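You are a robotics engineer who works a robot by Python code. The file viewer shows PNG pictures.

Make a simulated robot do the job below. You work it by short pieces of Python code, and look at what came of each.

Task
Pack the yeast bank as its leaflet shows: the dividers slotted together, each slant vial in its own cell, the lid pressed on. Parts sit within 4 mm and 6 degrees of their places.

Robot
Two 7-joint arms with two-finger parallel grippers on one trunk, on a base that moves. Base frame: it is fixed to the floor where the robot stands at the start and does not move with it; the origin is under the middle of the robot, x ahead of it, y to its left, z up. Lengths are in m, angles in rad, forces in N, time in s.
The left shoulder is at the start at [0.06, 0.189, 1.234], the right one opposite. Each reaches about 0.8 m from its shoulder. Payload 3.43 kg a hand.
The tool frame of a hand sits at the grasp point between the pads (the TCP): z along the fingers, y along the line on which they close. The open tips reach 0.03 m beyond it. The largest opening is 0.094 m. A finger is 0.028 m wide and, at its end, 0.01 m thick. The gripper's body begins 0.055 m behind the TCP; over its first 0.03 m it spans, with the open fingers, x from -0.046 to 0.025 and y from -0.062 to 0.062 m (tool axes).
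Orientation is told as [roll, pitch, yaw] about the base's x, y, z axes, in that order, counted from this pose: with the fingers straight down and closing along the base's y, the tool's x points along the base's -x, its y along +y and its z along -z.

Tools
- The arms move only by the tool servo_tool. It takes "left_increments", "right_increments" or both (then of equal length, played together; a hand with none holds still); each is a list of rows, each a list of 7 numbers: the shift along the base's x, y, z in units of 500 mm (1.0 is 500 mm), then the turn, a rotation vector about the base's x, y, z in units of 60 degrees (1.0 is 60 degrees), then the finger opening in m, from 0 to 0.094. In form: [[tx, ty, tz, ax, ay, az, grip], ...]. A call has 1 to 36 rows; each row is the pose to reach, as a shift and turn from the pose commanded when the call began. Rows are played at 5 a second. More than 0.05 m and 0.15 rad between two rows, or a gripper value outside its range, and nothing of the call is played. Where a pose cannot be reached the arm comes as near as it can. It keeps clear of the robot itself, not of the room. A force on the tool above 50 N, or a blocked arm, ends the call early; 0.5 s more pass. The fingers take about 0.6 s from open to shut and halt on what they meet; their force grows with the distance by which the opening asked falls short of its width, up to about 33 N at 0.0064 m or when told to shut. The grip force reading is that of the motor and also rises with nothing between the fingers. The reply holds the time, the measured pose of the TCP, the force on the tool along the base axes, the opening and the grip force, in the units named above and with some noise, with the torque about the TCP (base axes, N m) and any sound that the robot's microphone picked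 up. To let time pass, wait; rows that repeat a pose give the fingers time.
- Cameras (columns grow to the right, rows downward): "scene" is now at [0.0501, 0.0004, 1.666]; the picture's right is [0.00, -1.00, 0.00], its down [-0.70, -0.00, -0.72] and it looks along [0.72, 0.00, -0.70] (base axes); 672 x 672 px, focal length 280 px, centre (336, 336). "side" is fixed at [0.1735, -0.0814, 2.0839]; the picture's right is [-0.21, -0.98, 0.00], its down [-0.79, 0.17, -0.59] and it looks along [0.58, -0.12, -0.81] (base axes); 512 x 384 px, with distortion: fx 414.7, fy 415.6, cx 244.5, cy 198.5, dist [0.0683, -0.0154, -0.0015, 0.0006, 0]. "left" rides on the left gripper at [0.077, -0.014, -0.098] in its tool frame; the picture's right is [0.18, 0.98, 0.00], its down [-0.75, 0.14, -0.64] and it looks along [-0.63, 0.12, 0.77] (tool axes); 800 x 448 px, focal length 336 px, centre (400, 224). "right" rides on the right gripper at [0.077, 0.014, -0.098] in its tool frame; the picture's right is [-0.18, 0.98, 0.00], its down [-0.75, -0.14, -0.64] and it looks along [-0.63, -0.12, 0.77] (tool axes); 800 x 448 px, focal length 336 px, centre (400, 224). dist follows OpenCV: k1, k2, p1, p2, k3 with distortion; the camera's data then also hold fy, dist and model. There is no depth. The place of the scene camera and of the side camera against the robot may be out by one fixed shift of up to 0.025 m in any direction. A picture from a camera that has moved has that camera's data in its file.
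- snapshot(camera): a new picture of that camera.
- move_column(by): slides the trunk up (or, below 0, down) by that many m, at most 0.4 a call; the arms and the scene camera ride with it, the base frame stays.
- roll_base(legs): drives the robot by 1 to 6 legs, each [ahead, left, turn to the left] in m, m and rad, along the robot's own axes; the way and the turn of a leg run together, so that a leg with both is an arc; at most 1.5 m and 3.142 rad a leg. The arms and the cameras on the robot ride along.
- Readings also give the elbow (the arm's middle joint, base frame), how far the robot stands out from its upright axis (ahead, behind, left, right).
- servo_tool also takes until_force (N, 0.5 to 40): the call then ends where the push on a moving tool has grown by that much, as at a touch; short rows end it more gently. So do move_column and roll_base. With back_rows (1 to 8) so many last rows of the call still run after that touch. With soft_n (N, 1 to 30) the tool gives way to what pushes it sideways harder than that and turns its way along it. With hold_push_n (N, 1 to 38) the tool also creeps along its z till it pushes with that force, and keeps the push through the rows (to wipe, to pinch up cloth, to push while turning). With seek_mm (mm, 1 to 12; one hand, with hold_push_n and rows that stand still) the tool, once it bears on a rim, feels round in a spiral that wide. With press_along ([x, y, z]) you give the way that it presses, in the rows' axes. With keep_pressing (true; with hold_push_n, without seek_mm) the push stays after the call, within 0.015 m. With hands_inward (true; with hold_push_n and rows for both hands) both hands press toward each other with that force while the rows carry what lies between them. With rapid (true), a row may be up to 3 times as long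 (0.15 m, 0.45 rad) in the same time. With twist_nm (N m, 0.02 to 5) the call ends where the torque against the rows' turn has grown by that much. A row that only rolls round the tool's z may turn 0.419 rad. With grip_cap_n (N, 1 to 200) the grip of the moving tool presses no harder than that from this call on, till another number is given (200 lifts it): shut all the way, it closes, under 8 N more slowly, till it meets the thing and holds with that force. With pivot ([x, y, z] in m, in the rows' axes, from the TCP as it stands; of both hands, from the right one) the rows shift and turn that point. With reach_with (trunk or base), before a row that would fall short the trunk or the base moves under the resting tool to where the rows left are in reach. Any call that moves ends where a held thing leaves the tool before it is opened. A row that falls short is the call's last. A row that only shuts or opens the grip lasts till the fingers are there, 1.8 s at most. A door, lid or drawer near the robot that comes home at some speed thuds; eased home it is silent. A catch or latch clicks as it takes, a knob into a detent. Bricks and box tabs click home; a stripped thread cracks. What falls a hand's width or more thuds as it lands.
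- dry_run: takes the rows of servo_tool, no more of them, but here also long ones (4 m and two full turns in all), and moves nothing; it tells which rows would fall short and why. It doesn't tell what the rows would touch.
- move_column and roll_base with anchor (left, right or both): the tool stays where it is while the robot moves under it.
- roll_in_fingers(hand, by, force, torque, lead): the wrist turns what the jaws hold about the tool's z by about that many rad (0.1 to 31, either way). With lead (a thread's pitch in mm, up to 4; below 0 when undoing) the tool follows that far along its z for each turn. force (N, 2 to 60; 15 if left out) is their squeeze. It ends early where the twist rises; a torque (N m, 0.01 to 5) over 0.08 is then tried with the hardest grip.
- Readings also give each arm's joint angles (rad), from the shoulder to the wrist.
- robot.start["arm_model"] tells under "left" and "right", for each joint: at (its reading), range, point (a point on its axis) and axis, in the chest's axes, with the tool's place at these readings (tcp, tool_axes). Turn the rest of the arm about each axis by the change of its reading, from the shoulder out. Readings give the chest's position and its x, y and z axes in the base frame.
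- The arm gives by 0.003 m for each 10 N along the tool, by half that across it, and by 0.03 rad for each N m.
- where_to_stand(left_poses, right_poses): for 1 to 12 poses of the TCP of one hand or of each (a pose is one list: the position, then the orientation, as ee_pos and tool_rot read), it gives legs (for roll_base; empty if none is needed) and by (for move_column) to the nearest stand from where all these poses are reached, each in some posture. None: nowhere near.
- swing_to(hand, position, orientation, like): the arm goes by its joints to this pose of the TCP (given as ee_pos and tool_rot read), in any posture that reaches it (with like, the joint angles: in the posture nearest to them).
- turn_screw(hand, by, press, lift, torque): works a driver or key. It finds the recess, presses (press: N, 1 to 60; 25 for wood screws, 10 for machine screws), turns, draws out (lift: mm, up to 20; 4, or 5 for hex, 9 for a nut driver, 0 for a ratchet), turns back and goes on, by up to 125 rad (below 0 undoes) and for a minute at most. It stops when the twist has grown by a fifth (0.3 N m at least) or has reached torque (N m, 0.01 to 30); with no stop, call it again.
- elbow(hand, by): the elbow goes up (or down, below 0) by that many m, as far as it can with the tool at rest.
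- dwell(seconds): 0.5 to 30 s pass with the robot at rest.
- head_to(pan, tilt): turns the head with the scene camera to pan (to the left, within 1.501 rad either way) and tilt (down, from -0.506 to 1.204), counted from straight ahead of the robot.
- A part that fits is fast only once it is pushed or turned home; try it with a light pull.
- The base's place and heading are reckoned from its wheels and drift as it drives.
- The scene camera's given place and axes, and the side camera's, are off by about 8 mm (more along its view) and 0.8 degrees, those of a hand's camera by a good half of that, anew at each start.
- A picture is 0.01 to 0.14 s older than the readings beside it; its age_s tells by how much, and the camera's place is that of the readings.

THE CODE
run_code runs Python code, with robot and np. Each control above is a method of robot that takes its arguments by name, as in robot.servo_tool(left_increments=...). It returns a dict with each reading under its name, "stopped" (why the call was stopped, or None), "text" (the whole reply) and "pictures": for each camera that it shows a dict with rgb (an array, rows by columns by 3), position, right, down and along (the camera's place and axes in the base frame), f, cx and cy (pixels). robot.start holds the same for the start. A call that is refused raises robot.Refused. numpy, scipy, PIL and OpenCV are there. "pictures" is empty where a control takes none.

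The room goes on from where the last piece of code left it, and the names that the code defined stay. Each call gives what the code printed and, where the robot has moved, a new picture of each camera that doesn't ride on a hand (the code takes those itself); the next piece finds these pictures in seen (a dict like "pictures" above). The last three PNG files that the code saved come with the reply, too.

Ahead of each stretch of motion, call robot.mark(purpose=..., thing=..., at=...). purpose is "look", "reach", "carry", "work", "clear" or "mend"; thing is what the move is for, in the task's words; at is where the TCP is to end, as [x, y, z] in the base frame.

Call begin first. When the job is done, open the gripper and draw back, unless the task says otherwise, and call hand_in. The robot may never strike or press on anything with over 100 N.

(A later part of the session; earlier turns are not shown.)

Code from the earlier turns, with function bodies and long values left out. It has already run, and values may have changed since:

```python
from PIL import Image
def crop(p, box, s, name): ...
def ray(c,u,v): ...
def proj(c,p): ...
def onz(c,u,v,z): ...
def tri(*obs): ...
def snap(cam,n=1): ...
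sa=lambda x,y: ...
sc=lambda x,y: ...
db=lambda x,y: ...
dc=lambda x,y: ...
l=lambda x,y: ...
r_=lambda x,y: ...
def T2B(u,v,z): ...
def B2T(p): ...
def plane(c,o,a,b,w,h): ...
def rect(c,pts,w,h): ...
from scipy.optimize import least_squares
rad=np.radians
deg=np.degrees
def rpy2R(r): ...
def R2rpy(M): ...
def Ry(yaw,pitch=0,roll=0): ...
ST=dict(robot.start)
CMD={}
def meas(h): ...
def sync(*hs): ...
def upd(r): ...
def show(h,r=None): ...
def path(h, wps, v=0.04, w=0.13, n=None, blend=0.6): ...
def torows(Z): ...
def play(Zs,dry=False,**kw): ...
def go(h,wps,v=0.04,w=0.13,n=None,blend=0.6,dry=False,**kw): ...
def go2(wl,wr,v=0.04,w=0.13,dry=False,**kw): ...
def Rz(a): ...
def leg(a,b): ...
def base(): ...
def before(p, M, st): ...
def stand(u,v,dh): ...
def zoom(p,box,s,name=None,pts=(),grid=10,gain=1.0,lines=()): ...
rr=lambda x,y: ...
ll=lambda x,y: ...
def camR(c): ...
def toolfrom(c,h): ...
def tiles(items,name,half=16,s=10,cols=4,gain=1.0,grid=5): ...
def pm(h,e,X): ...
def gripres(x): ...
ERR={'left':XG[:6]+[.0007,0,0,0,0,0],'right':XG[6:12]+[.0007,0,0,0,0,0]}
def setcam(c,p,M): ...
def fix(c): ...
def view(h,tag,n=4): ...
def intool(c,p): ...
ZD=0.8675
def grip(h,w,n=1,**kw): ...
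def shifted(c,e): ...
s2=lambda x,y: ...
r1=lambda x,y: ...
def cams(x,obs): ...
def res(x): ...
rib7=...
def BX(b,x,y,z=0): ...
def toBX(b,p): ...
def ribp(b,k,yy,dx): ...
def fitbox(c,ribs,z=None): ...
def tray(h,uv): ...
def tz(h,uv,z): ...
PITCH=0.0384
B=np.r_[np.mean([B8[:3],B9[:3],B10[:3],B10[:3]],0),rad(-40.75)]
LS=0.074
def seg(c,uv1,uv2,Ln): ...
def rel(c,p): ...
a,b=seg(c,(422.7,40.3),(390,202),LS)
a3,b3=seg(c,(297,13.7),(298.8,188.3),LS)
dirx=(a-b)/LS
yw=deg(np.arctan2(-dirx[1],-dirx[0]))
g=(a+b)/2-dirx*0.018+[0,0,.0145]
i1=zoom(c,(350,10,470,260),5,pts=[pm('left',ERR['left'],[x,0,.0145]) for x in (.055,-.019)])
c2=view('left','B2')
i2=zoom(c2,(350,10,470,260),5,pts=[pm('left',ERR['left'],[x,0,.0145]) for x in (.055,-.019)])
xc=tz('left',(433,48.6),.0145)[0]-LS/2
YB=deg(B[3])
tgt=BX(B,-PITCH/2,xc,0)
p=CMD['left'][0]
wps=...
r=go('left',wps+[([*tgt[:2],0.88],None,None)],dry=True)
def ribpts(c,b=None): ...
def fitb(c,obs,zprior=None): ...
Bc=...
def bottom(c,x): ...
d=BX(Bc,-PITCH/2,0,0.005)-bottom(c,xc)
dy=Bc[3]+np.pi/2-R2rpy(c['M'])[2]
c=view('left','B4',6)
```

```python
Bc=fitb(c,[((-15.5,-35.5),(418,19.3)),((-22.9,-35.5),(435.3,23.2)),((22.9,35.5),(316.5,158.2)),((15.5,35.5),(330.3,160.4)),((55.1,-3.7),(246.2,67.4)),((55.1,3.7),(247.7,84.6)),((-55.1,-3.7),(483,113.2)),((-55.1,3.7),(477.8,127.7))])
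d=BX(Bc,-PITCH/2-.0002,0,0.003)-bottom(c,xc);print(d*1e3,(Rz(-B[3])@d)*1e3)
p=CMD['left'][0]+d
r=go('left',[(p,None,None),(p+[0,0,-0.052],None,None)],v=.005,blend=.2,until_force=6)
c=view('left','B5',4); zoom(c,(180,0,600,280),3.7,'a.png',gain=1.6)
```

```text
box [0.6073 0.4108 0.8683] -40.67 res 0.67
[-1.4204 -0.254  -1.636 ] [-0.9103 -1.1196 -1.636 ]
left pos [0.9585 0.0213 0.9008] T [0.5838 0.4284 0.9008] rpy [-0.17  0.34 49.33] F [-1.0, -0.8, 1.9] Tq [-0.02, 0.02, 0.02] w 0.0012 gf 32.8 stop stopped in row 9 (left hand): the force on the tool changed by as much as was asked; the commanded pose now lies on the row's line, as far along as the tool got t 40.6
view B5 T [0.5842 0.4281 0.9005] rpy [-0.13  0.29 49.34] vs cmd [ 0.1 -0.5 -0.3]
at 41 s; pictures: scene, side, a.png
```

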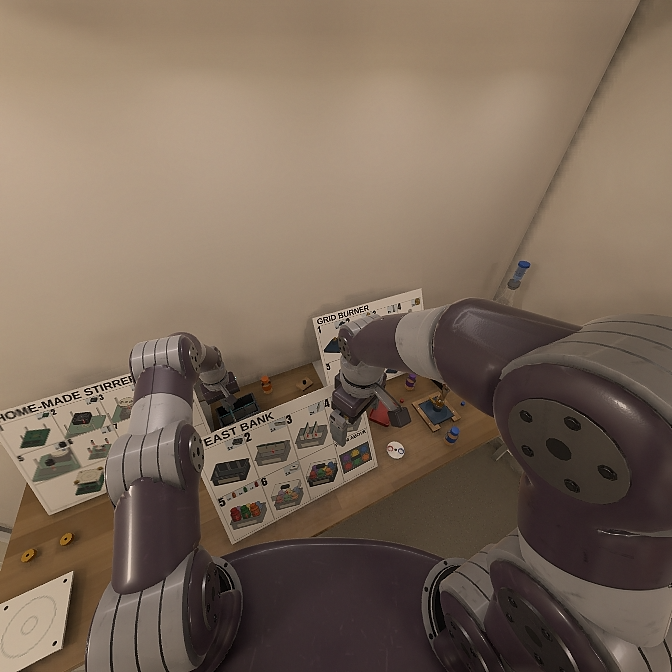

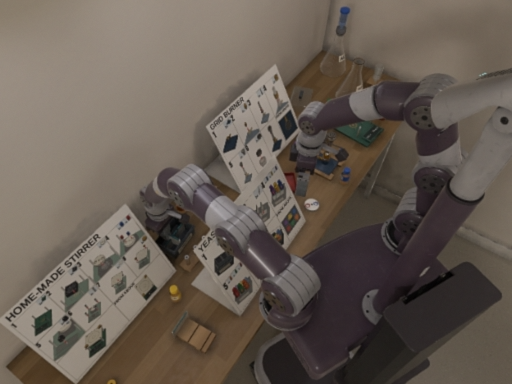

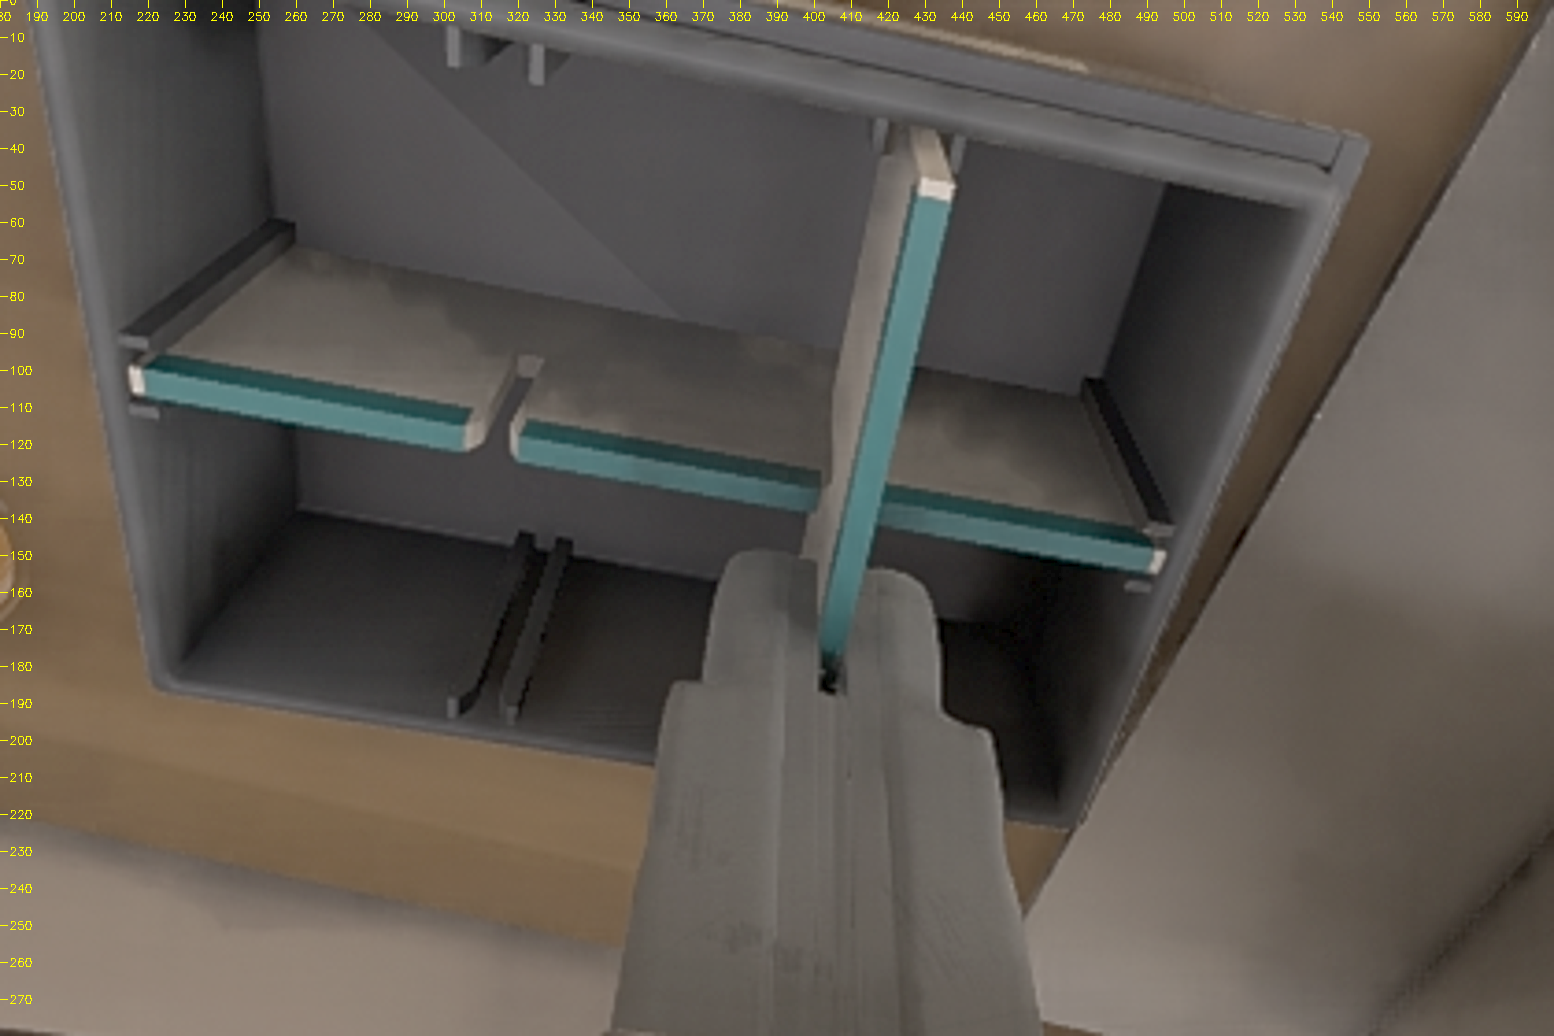

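```python
Bc=fitb(c,[((22.9,-35.5),(302.7,12.5)),((15.5,-35.5),(325.2,17.4)),((-15.5,-35.5),(418,36.7)),((-22.9,-35.5),(439,41.3)),((22.9,35.5),(302.5,191.2)),((15.5,35.5),(318.4,193.2)),((55.1,-3.7),(216,92.4)),((55.1,3.7),(218.8,111.3)),((-55.1,-3.7),(493.5,143)),((-55.1,3.7),(487.5,158.5))])
print('tcp',toBX(Bc,c['p'])*1e3,'bottom',toBX(Bc,bottom(c,xc))*1e3)
for uv in [(214.7,102.5),(306,118.3),(318,119.2),(400,134.2),(420,138),(494.6,152),(428.5,34),(531,56.5),(228.5,184)]: print((toBX(Bc,onz(c,*uv,Bc[2]))*1e3).round(1))
for z in (-.02,-.0215,-.023,-.025): print(z,proj(c,BX(Bc,.0192,-.0015,z)))
print(proj(c,BX(Bc,.0192,-.0015,-.043)))
r=upd(robot.dwell(seconds=1.0));show('left');print([l for l in r['text'].split('\n') if 'mean' in l])
zoom(c,(380,90,450,200),11,'a.png',gain=1.6)
```

```text
box [0.6056 0.4102 0.8682] -40.53 res 1.0
tcp [-19.3088  20.109   32.3434] bottom [-19.2184   0.1673 -25.0578]
[56.   0.6  0. ]
[21.5  0.4  0. ]
[16.9 -0.1  0. ]
[-16.1   0.    0. ]
[-24.5   0.1   0. ]
[-56.7   0.4   0. ]
[-19.  -37.2   0. ]
[-55.9 -37.    0. ]
[55.9 38.1  0. ]
-0.02 [321.6137  97.1634]
-0.0215 [322.2472  95.9867]
-0.023 [322.8709  94.8282]
-0.025 [323.6876  93.3111]
[330.35    80.9354]
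left pos [0.9588 0.0214 0.9007] T [0.5839 0.4286 0.9007] rpy [-0.17  0.29 49.33] F [-0.5, 0.0, 1.2] Tq [0.02, 0.02, 0.01] w 0.0012 gf 33.3 stop None t 41.7
['left_mean force: [-0.65, -0.15, 1.17]', 'right_mean force: [0.04, -0.17, -0.01]']
at 42 s; pictures: scene, side, a.png
```

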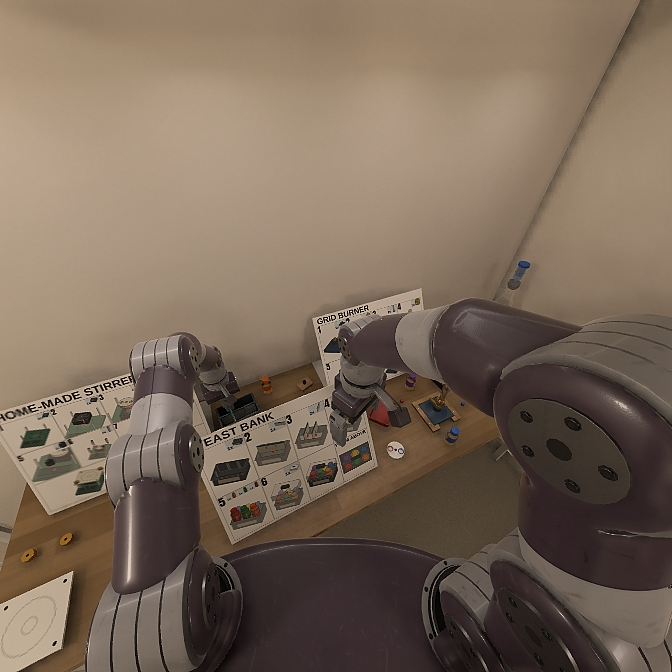

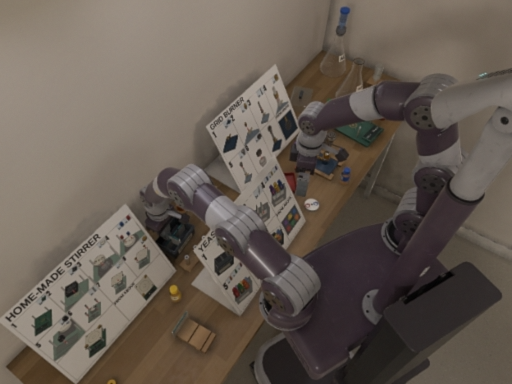

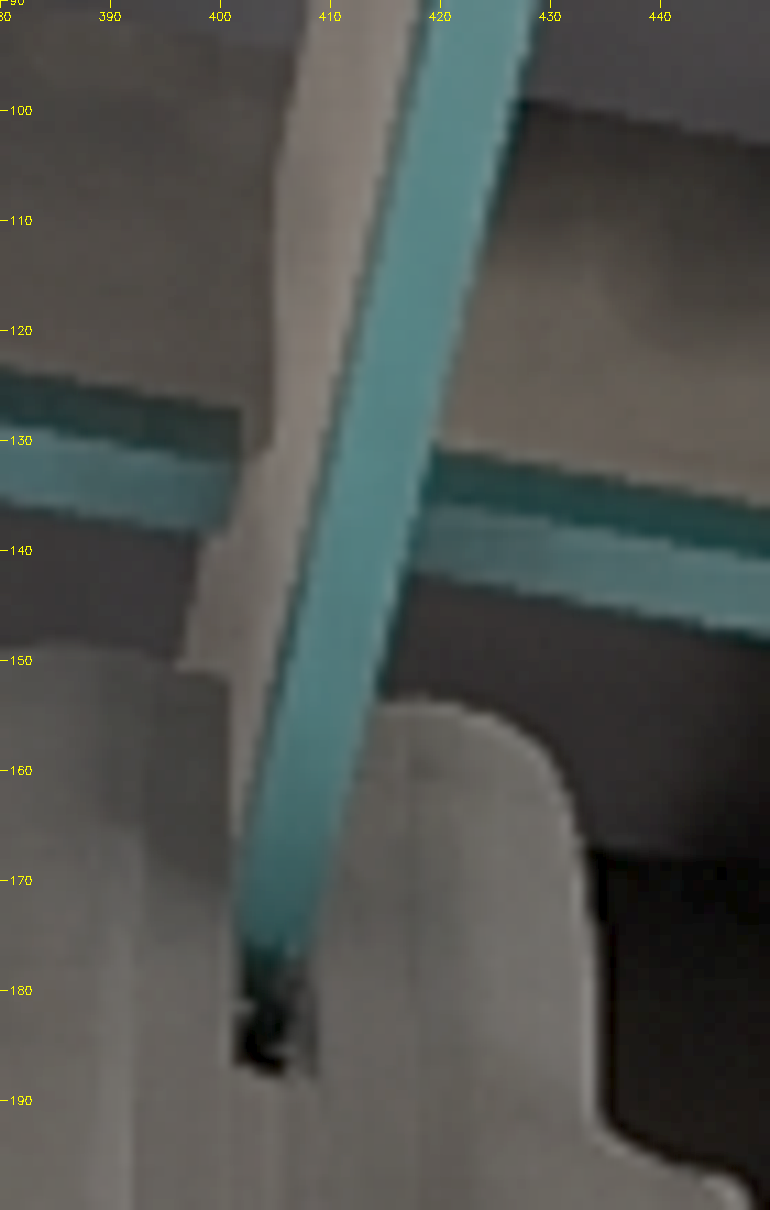

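```python
grip('left',0.016)
c=view('left','B6',4); zoom(c,(180,0,600,280),3.7,'a.png',gain=1.6)
```

```text
left pos [0.959  0.0232 0.8997] T [0.5827 0.43   0.8997] rpy [-0.17  0.34 49.33] F [0.0, -0.6, 0.2] Tq [0.0, -0.02, 0.05] w 0.0163 gf 0.1 stop None t 42.3
view B6 T [0.5829 0.4294 0.9002] rpy [-0.11  0.34 49.32] vs cmd [ 0.1  1.3 -0.6]
at 42 s; pictures: scene, side, a.png
```

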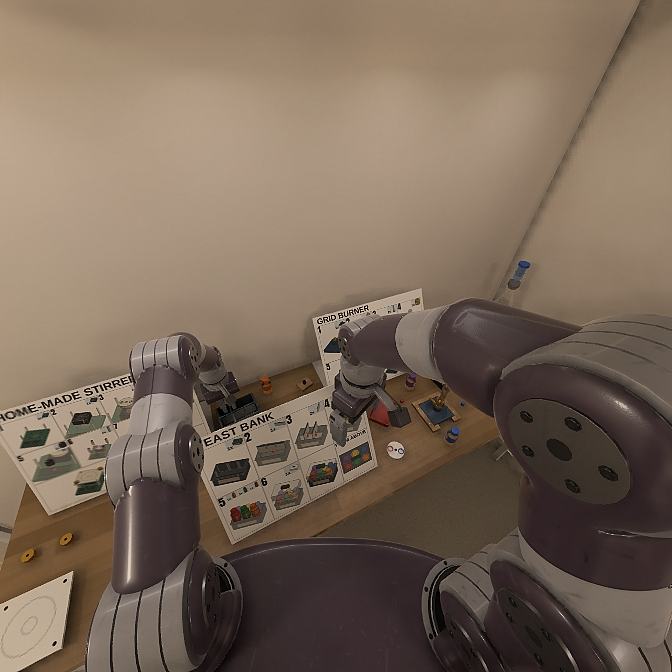

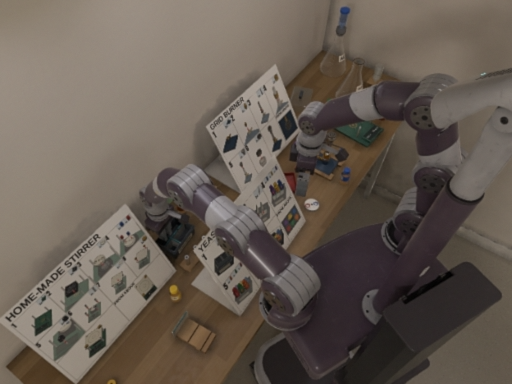

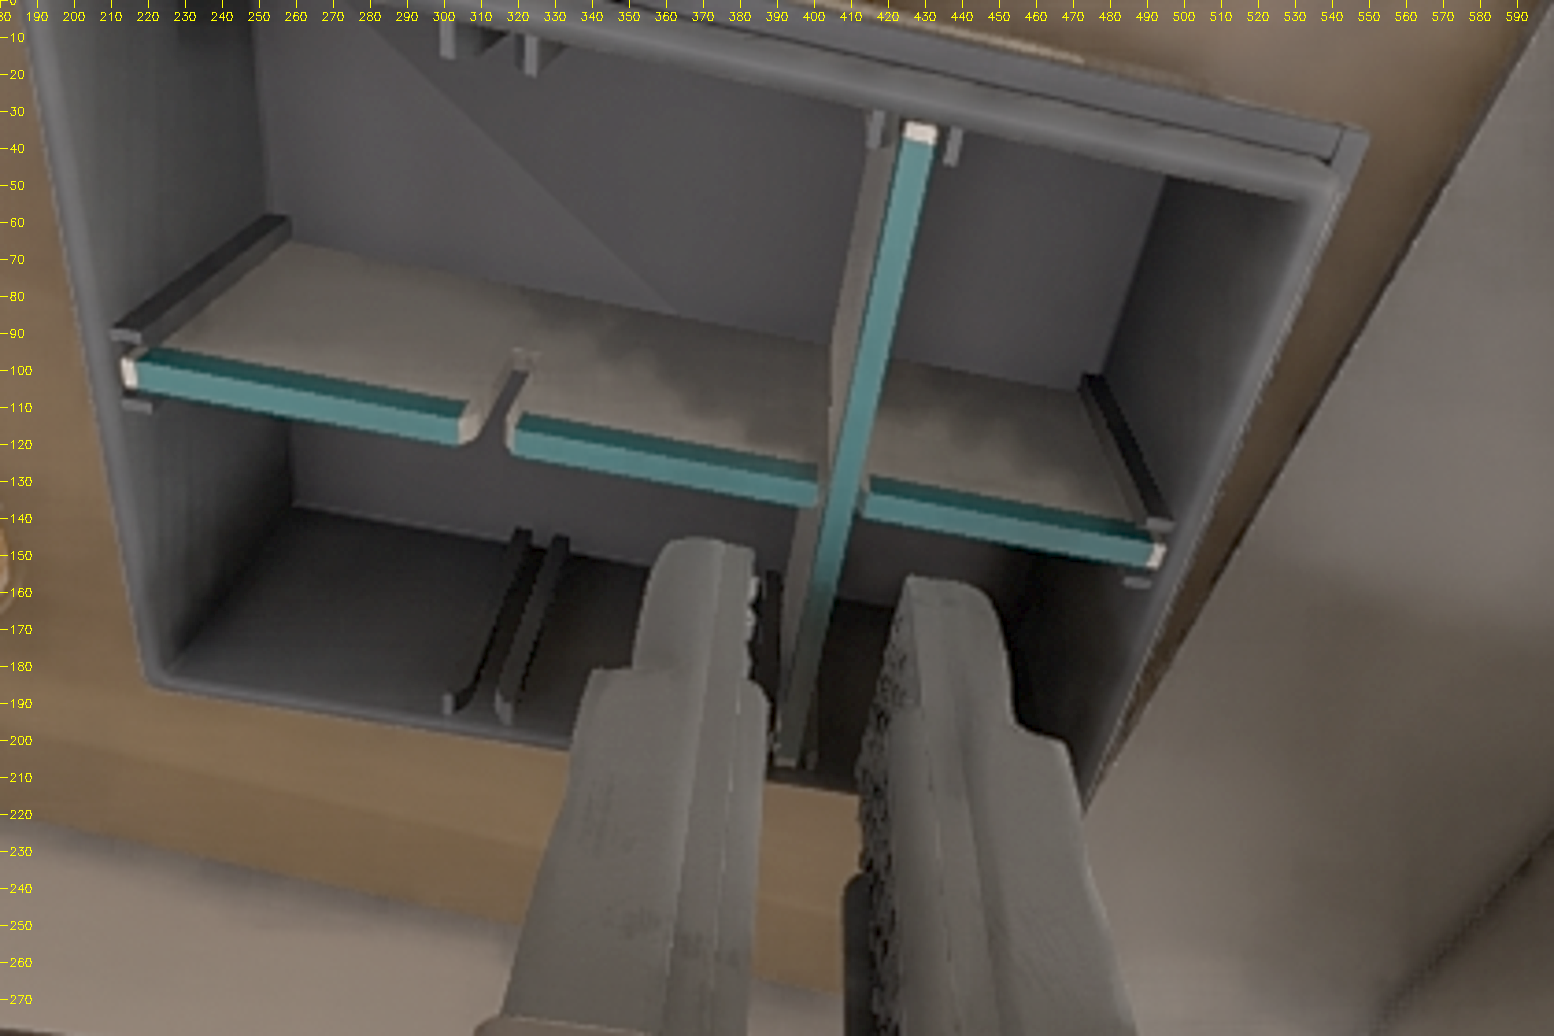

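```python
B=np.r_[T2B(0.6066,0.4107,0.868),rad(-40.6)];YB=deg(B[3])
dirx=(a3-b3)/LS;yw=deg(np.arctan2(-dirx[1],-dirx[0]));g1=(a3+b3)/2-dirx*0.017;g1[2]=0.882;print(B2T(g1),yw)
robot.mark(purpose='reach',thing='second short divider',at=list(map(float,g1)))
p=CMD['left'][0]
wps=[(p+[0,0,.04],None,None),(T2B(0.585,0.395,1.0),Ry(60),None),(T2B(0.53,0.355,1.035),Ry(85),None),(T2B(0.39,0.29,1.025),Ry(122),None),([*g1[:2],0.95],Ry(yw),0.024),([*g1[:2],0.905],None,None)]
go('left',wps,v=.035,blend=.5); c=view('left','C0')
zoom(c,(280,0,540,260),5,'a.png',pts=[proj(c,a3),proj(c,b3)]);zoom(c,(0,0,800,448),1.5,'b.png',grid=50)
```

```text
[0.3659 0.1974 0.882 ] 138.77967013101465
left pos [0.64   0.0212 0.9029] T [0.3656 0.1963 0.9029] rpy [  0.    -0.11 138.54] F [0.1, -0.8, 0.2] Tq [-0.03, 0.03, 0.01] w 0.0224 gf 0.1 stop None t 46.7
view C0 T [0.3661 0.1968 0.9025] rpy [ -0.01  -0.04 138.61] vs cmd [-0.3 -0.6 -2.5]
at 47 s; pictures: scene, side, a.png, b.png
```

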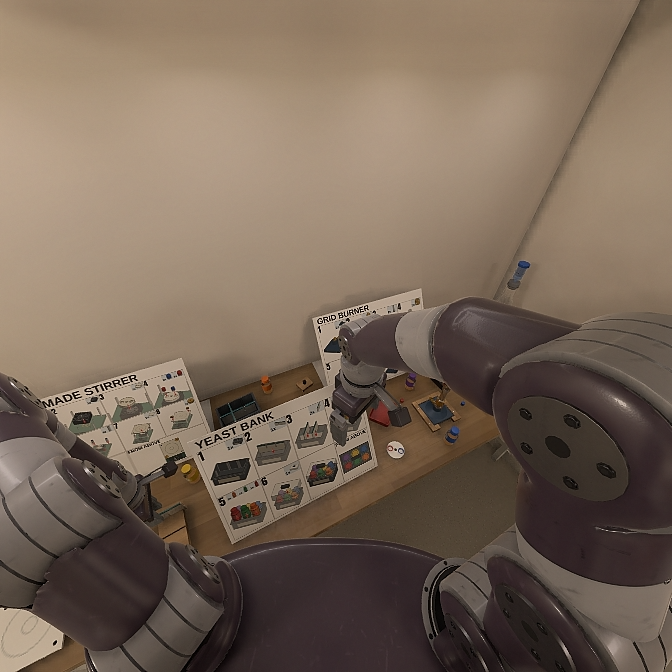

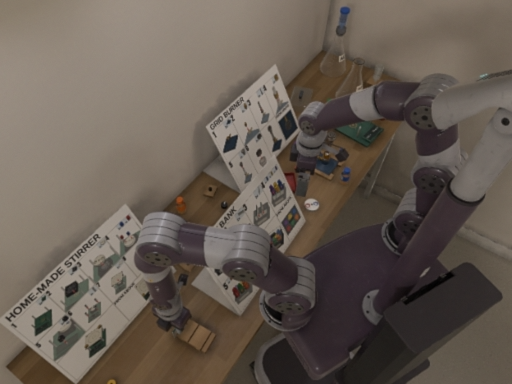

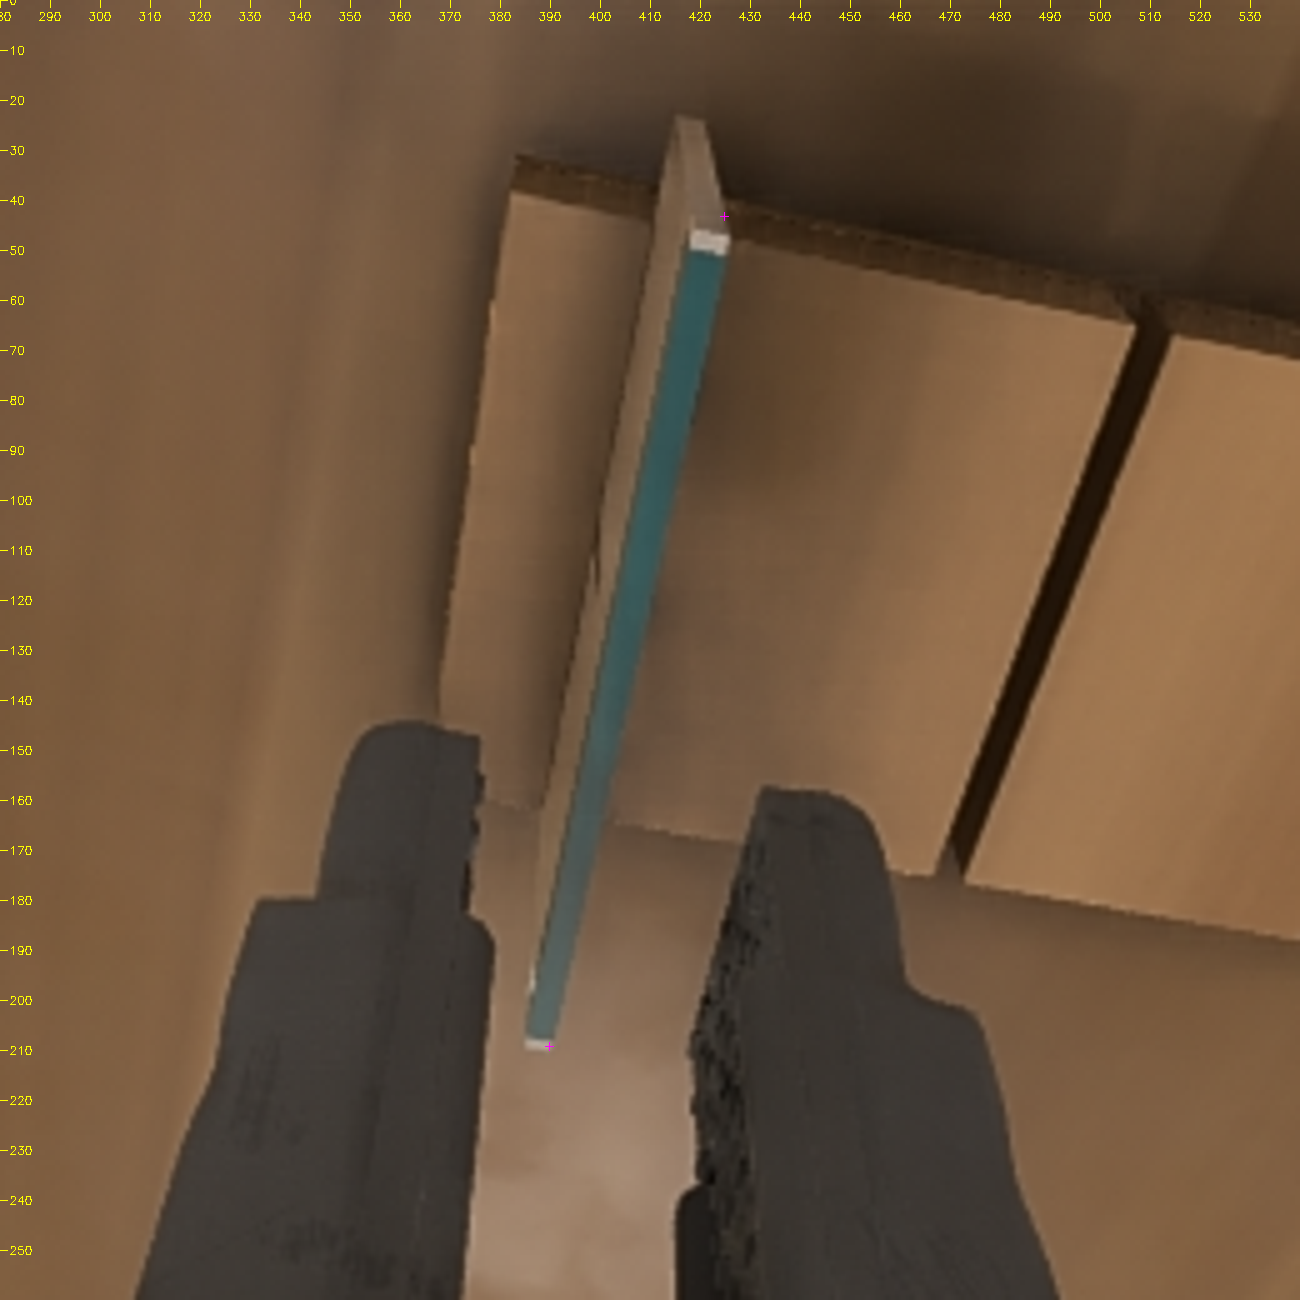

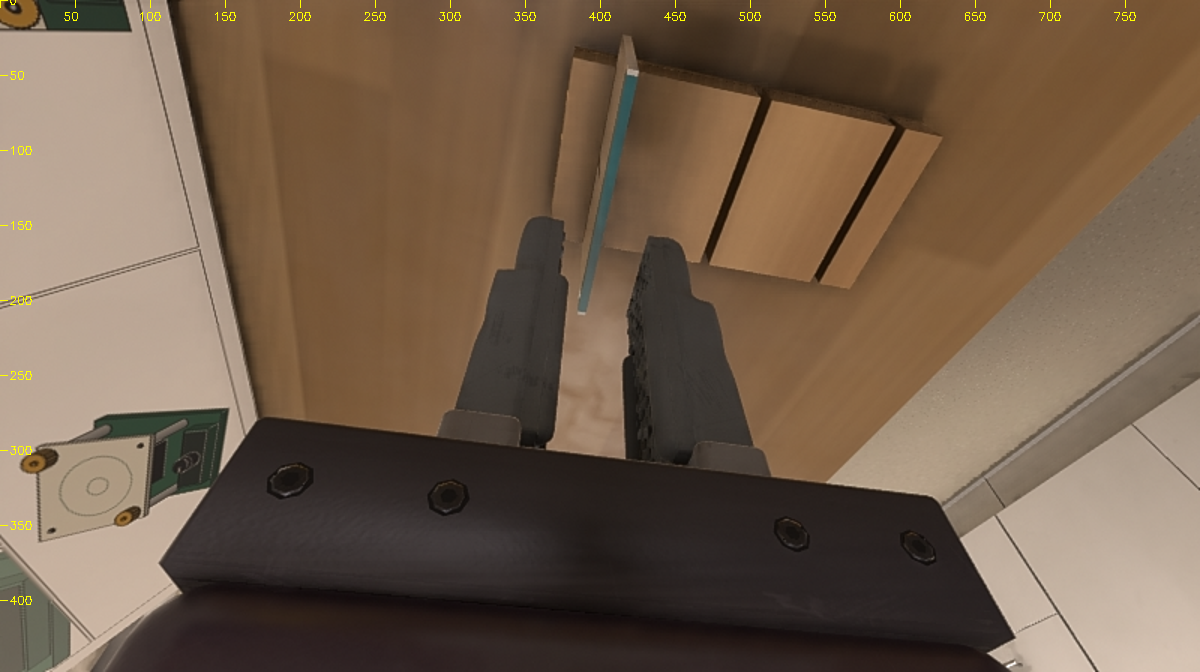

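```python
a,b=seg(c,(422,46),(387.8,210),LS);print(B2T(a),B2T(b),intool(c,a),intool(c,b))
dirx=(a-b)/LS;g=(a+b)/2-dirx*0.0168+[0,0,.0175];print((g-c['p'])*1e3)
go('left',[(rel(c,g),None,0.018)],n=3); c=view('left','C1')
zoom(c,(350,10,470,260),5,'a.png',pts=[pm('left',ERR['left'],[x,0,.0175]) for x in (.0543,-.0197)])
```

```text
[0.4184 0.2032 0.8674] [0.3447 0.1962 0.8674] [ 0.0527 -0.0015  0.0351] [-0.0213 -0.0015  0.0351]
[  0.0865   1.8747 -17.6034]
left pos [0.6419 0.0234 0.8843] T [0.3653 0.1992 0.8843] rpy [  0.11   0.   138.66] F [-0.3, 0.2, 0.0] Tq [-0.01, -0.01, -0.02] w 0.0194 gf 0.1 stop None t 47.7
view C1 T [0.3651 0.1987 0.8846] rpy [  0.1   -0.   138.66] vs cmd [ 0.4 -0.4 -2.8]
at 48 s; pictures: scene, side, a.png
```

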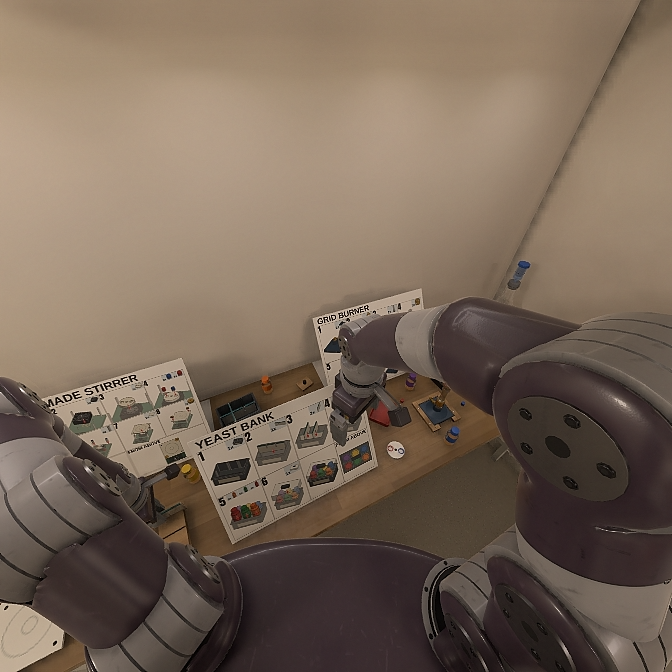

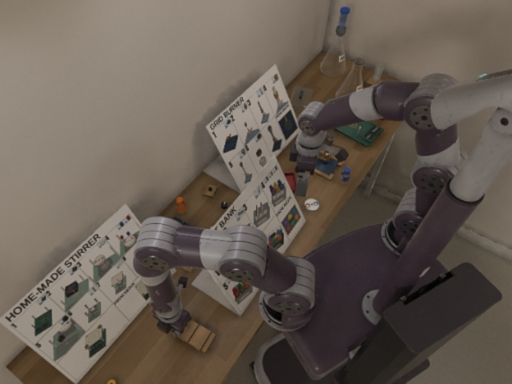

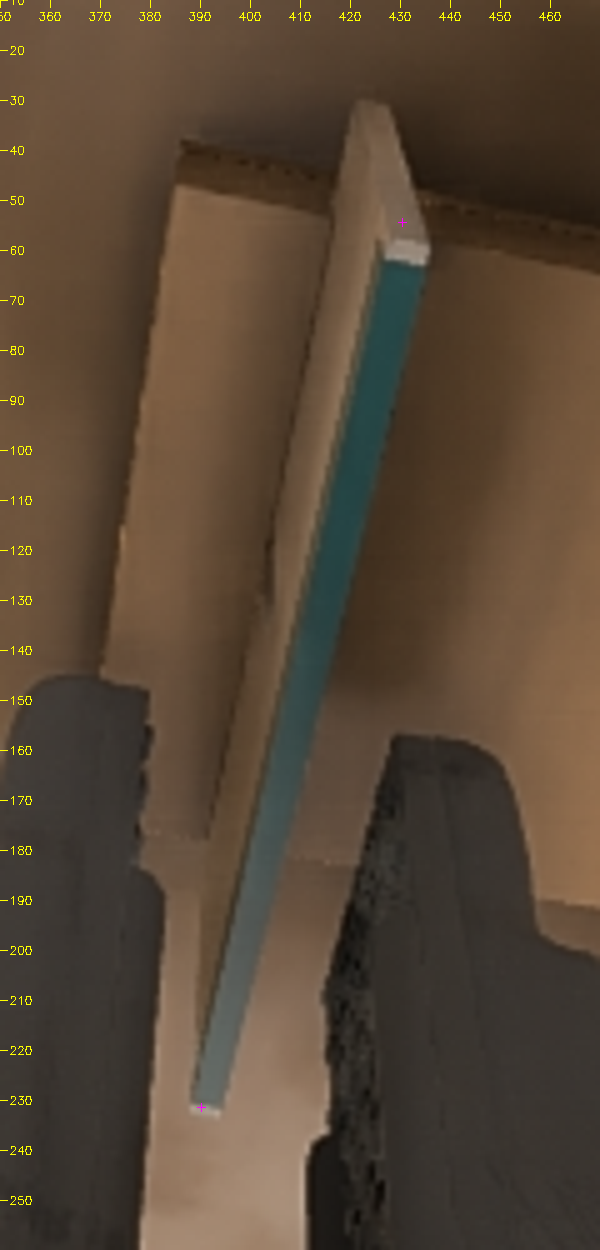

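```python
d=c['M']@[-.001,.0004,0];d[2]=0
Z=np.zeros((2,7));Z[:,:3]=d;Z[:,6]=[.015,0];play({'left':Z})
c=view('left','C2'); i1=zoom(c,(350,10,470,260),4,'b.png',pts=[pm('left',ERR['left'],[x,0,.0175]) for x in (.0543,-.0197)])
if ST['left_finger_force']>25:
    xc=.0175;tgt=BX(B,PITCH/2,xc,0)
    robot.mark(purpose='carry',thing='second short divider',at=[float(tgt[0]),float(tgt[1]),0.885])
    p=CMD['left'][0]
    wps=[(p+[0,0,0.075],None,None),(T2B(0.40,0.30,1.04),Ry(118),None),(T2B(0.53,0.355,1.04),Ry(85),None),([*BX(B,.012,0)[:2],1.0],Ry(56),None),([*tgt[:2],0.94],Ry(YB+90),None)]
    go('left',wps,v=.035,blend=.5); c=view('left','C3',6); zoom(c,(300,0,600,220),5,'a.png',gain=1.6,pts=ribpts(c))
```

```text
left pos [0.6428 0.0232 0.8868] T [0.3661 0.1997 0.8868] rpy [  0.11   0.   138.66] F [-0.3, 0.0, 0.4] Tq [0.0, 0.0, 0.03] w 0.0014 gf 32.8 stop None t 48.1
view C2 T [0.3658 0.1991 0.8866] rpy [  0.14   0.04 138.66] vs cmd [ 2.1 -1.  -0.8]
left pos [ 0.9887 -0.0056  0.9364] T [0.6241 0.4319 0.9364] rpy [ 0.   -0.23 49.39] F [0.6, -0.8, -0.6] Tq [0.0, -0.04, 0.01] w 0.0013 gf 32.9 stop None t 52.5
view C3 T [0.624  0.4317 0.9368] rpy [ 0.   -0.14 49.33] vs cmd [ 1.3  0.9 -3.2]
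at 52 s; pictures: scene, side, b.png, a.png
```

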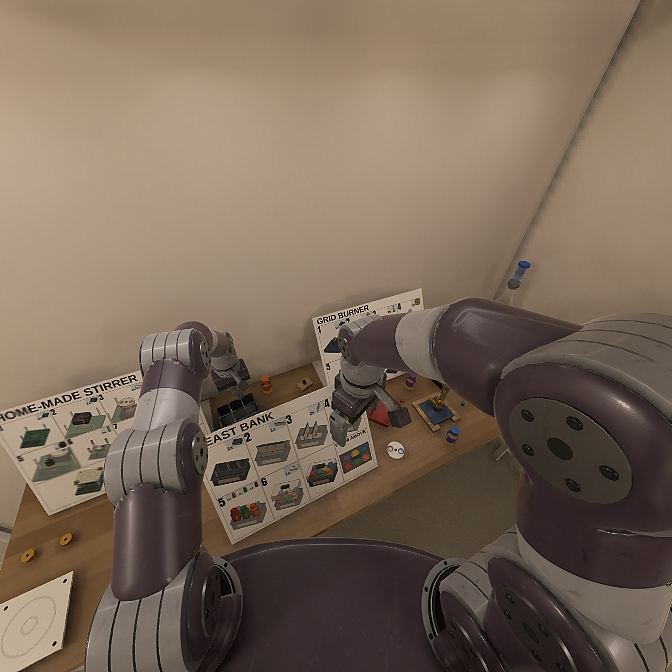

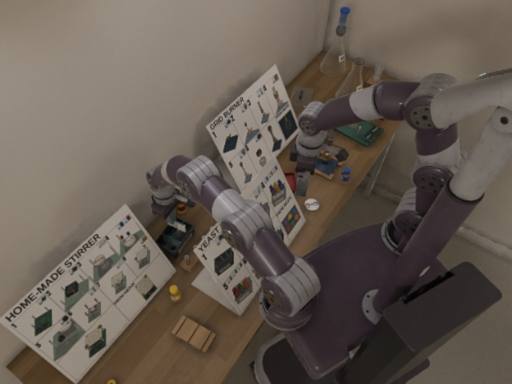

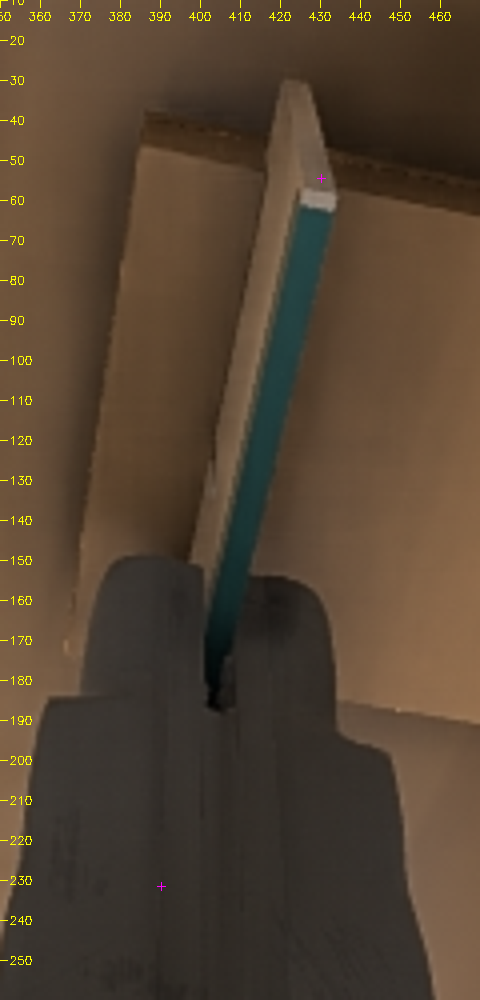

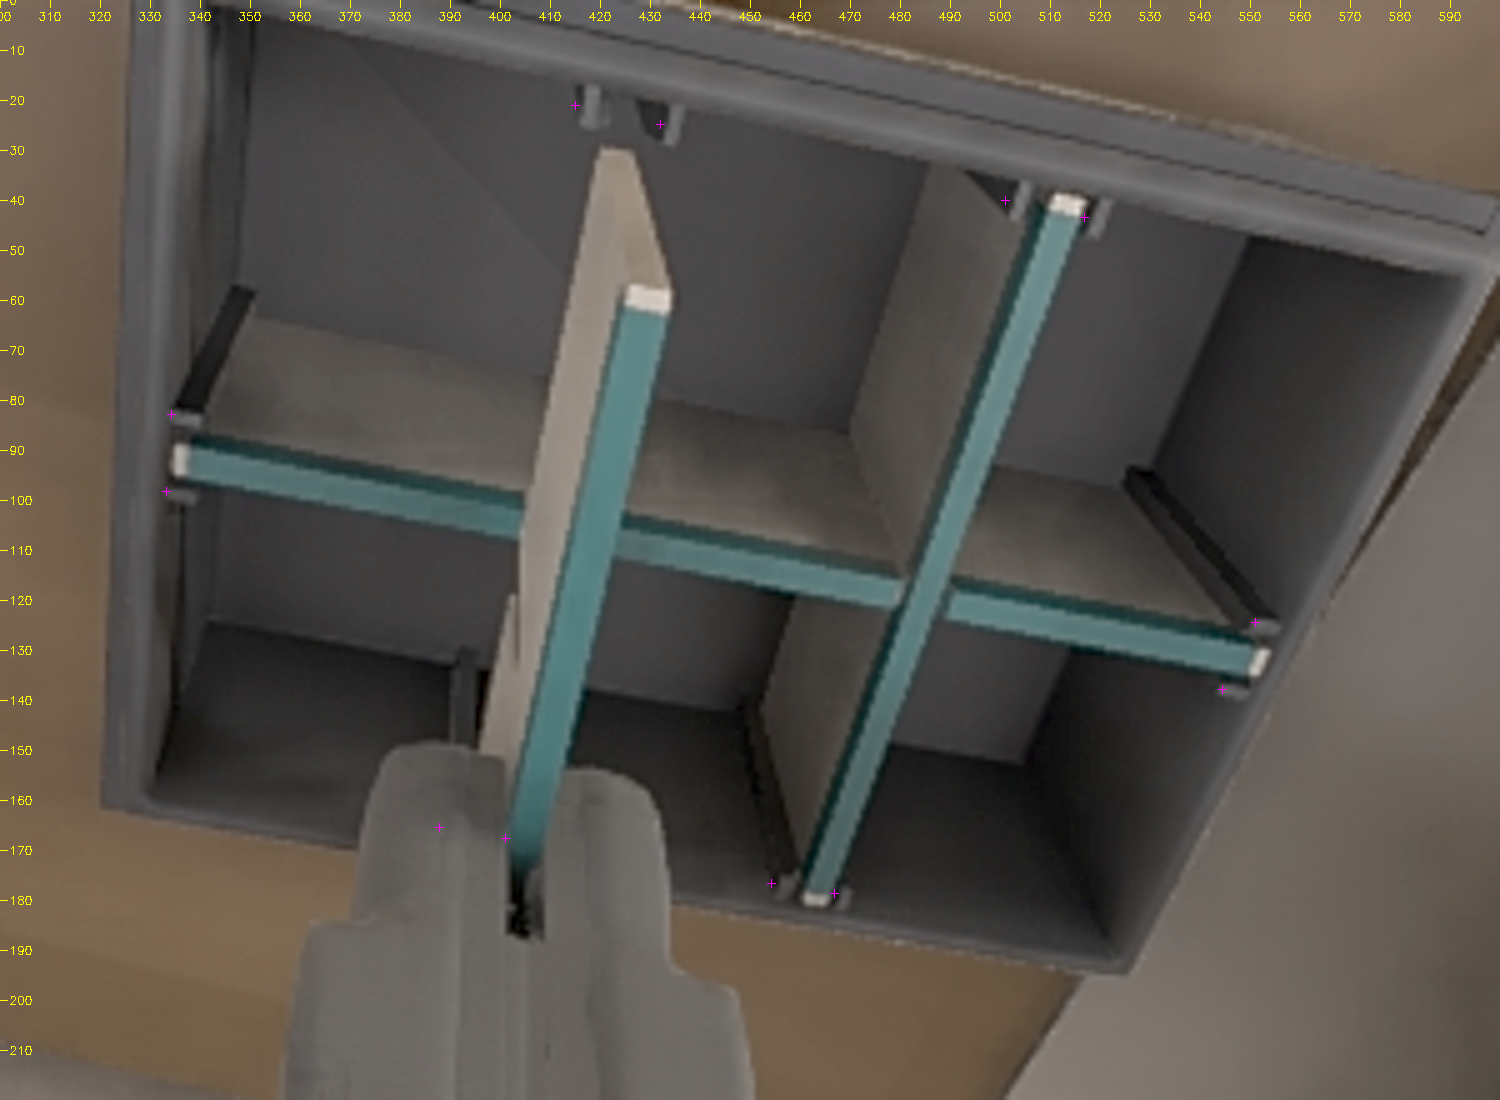

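```python
Bc=fitb(c,[((22.9,-35.5),(418.3,21.3)),((15.5,-35.5),(435,25)),((-15.5,-35.5),(504.2,40.2)),((-22.9,-35.5),(519.8,43.7)),((-15.5,35.5),(457,177.4)),((-22.9,35.5),(469,179.5)),((55.1,-3.7),(337.2,83.5)),((55.1,3.7),(336.3,99.2)),((-55.1,-3.7),(553,125.2)),((-55.1,3.7),(546.7,138.2))])
zt=.018;xc=tz('left',(429.7,57),zt)[0]-LS/2;print(xc,tz('left',(429.7,57),zt),tz('left',(423.3,29.8),zt+.043))
def bottom(c,x): return c['p']+c['M']@[x,0,zt+.043]
d=BX(Bc,PITCH/2,0.0004,0.003)-bottom(c,xc);print(d*1e3,(Rz(-B[3])@d)*1e3)
go('left',[(CMD['left'][0]+d,None,None)],n=2); c=view('left','C4',6); zoom(c,(300,0,600,220),5,'a.png',gain=1.6,pts=ribpts(c,Bc))
```

```text
box [0.6053 0.4105 0.8681] -40.6 res 0.72
0.01646344022334472 [ 0.0535 -0.      0.018 ] [0.0535 0.0001 0.061 ]
[-2.8249 -0.7456 -4.6832] [-1.6597 -2.4045 -4.6832]
left pos [ 0.9842 -0.0072  0.9326] T [0.6221 0.4275 0.9326] rpy [-0.06 -0.23 49.27] F [-0.9, -0.3, 0.8] Tq [-0.01, -0.02, 0.0] w 0.0013 gf 33.2 stop None t 53.3
view C4 T [0.622  0.4277 0.9327] rpy [-0.06 -0.21 49.35] vs cmd [-0.2  0.4 -2.7]
at 53 s; pictures: scene, side, a.png
```

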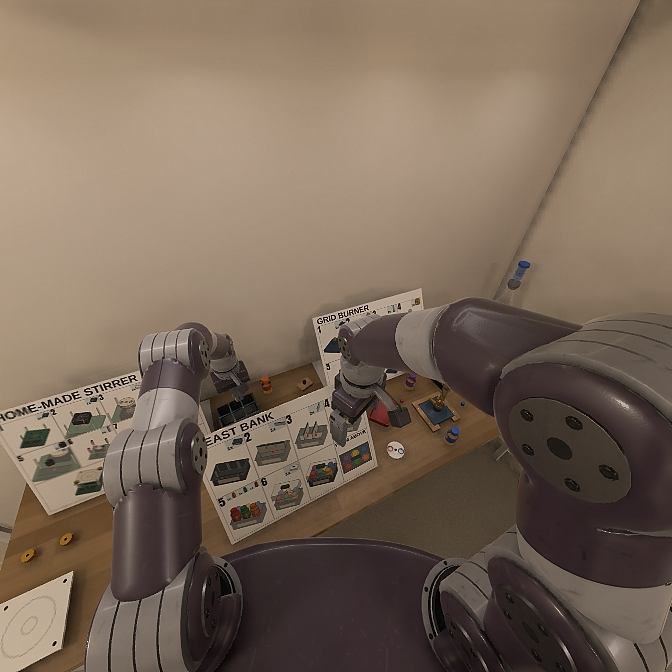

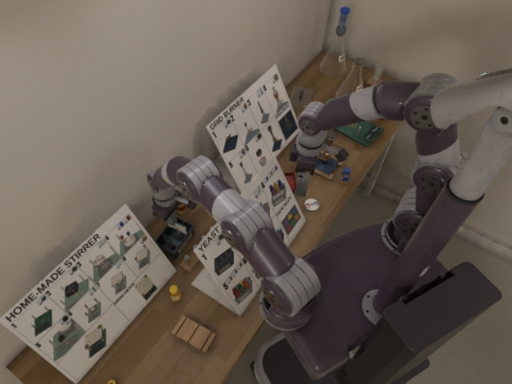

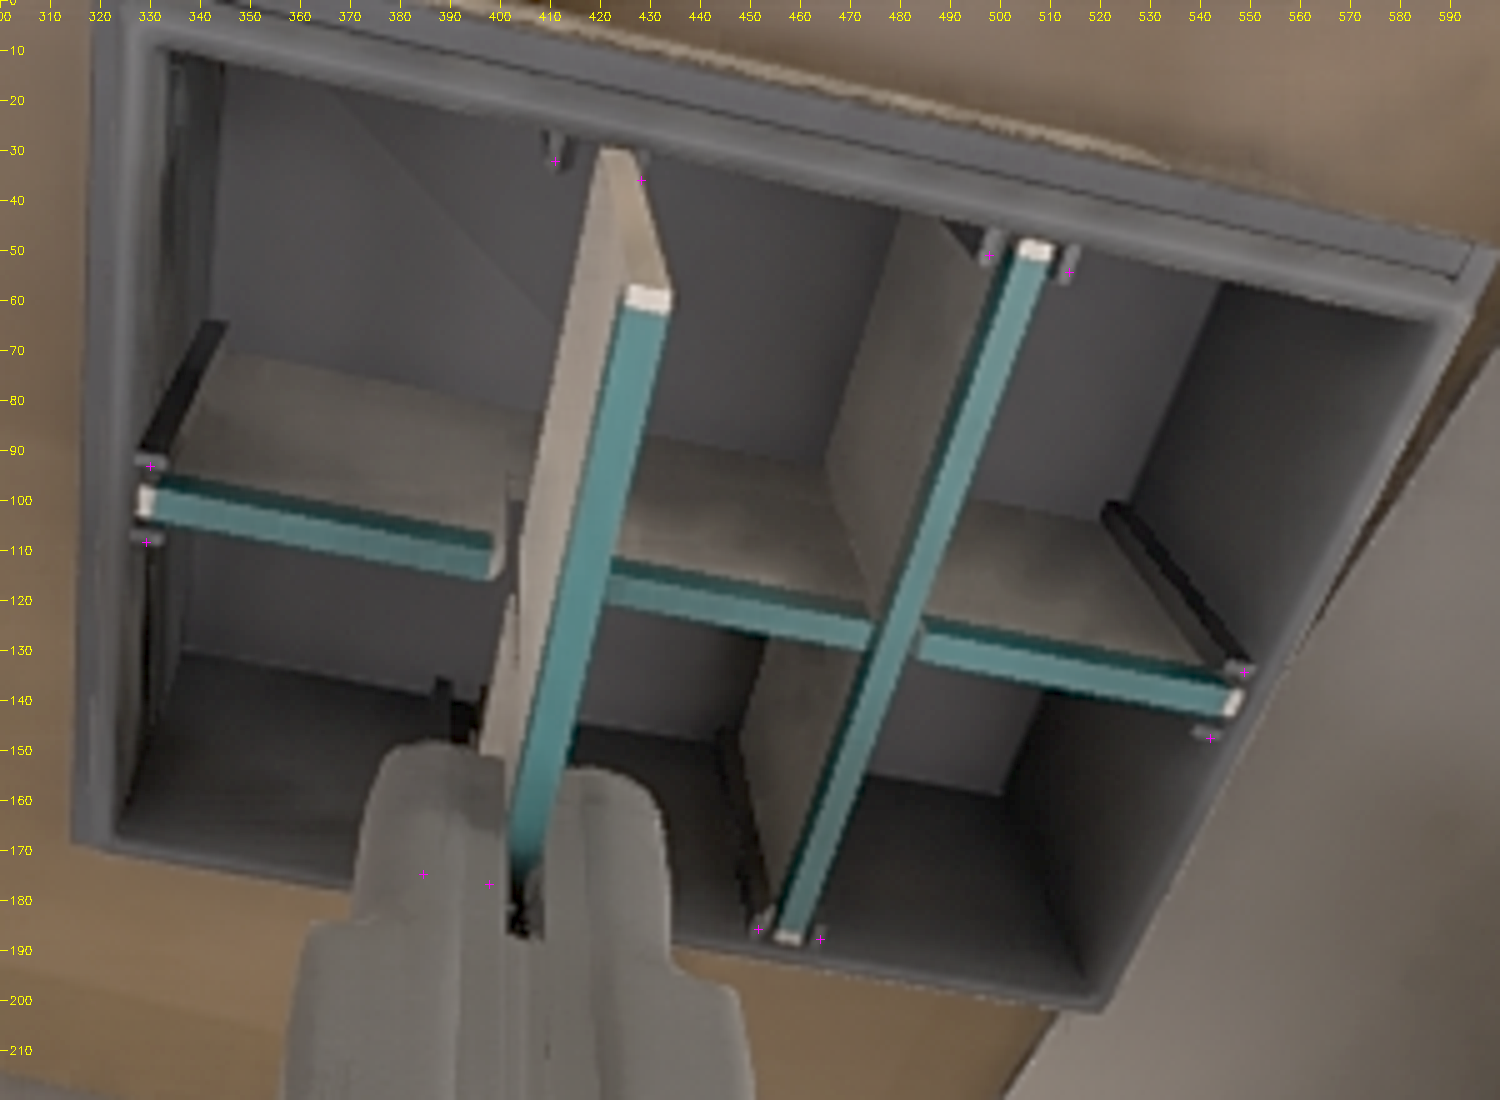

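```python
Bc=fitb(c,[((22.9,-35.5),(411.3,30.3)),((-15.5,-35.5),(498.2,49.4)),((-22.9,-35.5),(513.8,52.8)),((-15.5,35.5),(451.8,185)),((-22.9,35.5),(463.8,187)),((55.1,-3.7),(330.2,92)),((55.1,3.7),(329.5,107.5)),((-55.1,-3.7),(547.7,133.5)),((-55.1,3.7),(541.3,146.6))])
d=BX(Bc,PITCH/2-.0002,0.0002,0.002)-bottom(c,xc);print(d*1e3,(Rz(-B[3])@d)*1e3)
p=CMD['left'][0]+d
Z=path('left',[(p,None,None),(p+[0,0,-0.051],None,None)],v=.005,blend=.2);Z[0,:2]=d[:2]
r=play({'left':Z},until_force=6)
c=view('left','C5',4); zoom(c,(280,0,680,280),3.7,'a.png',gain=1.6)
```

```text
box [0.6055 0.4101 0.8675] -40.68 res 0.79
[ 0.9237  0.1224 -2.0994] [ 0.6216  0.6941 -2.0994]
left pos [ 0.9861 -0.0067  0.885 ] T [0.6231 0.4293 0.885 ] rpy [ 0.   -0.06 49.27] F [0.1, 0.3, 0.2] Tq [-0.03, -0.01, -0.07] w 0.0013 gf 33.0 stop stopped in row 13 (left hand): the force on the tool changed by as much as was asked; the commanded pose now lies on the row's line, as far along as the tool got t 56.4
view C5 T [0.6241 0.4289 0.8851] rpy [ 0.   -0.11 49.33] vs cmd [ 0.4 -1.   0.1]
at 56 s; pictures: scene, side, a.png
```

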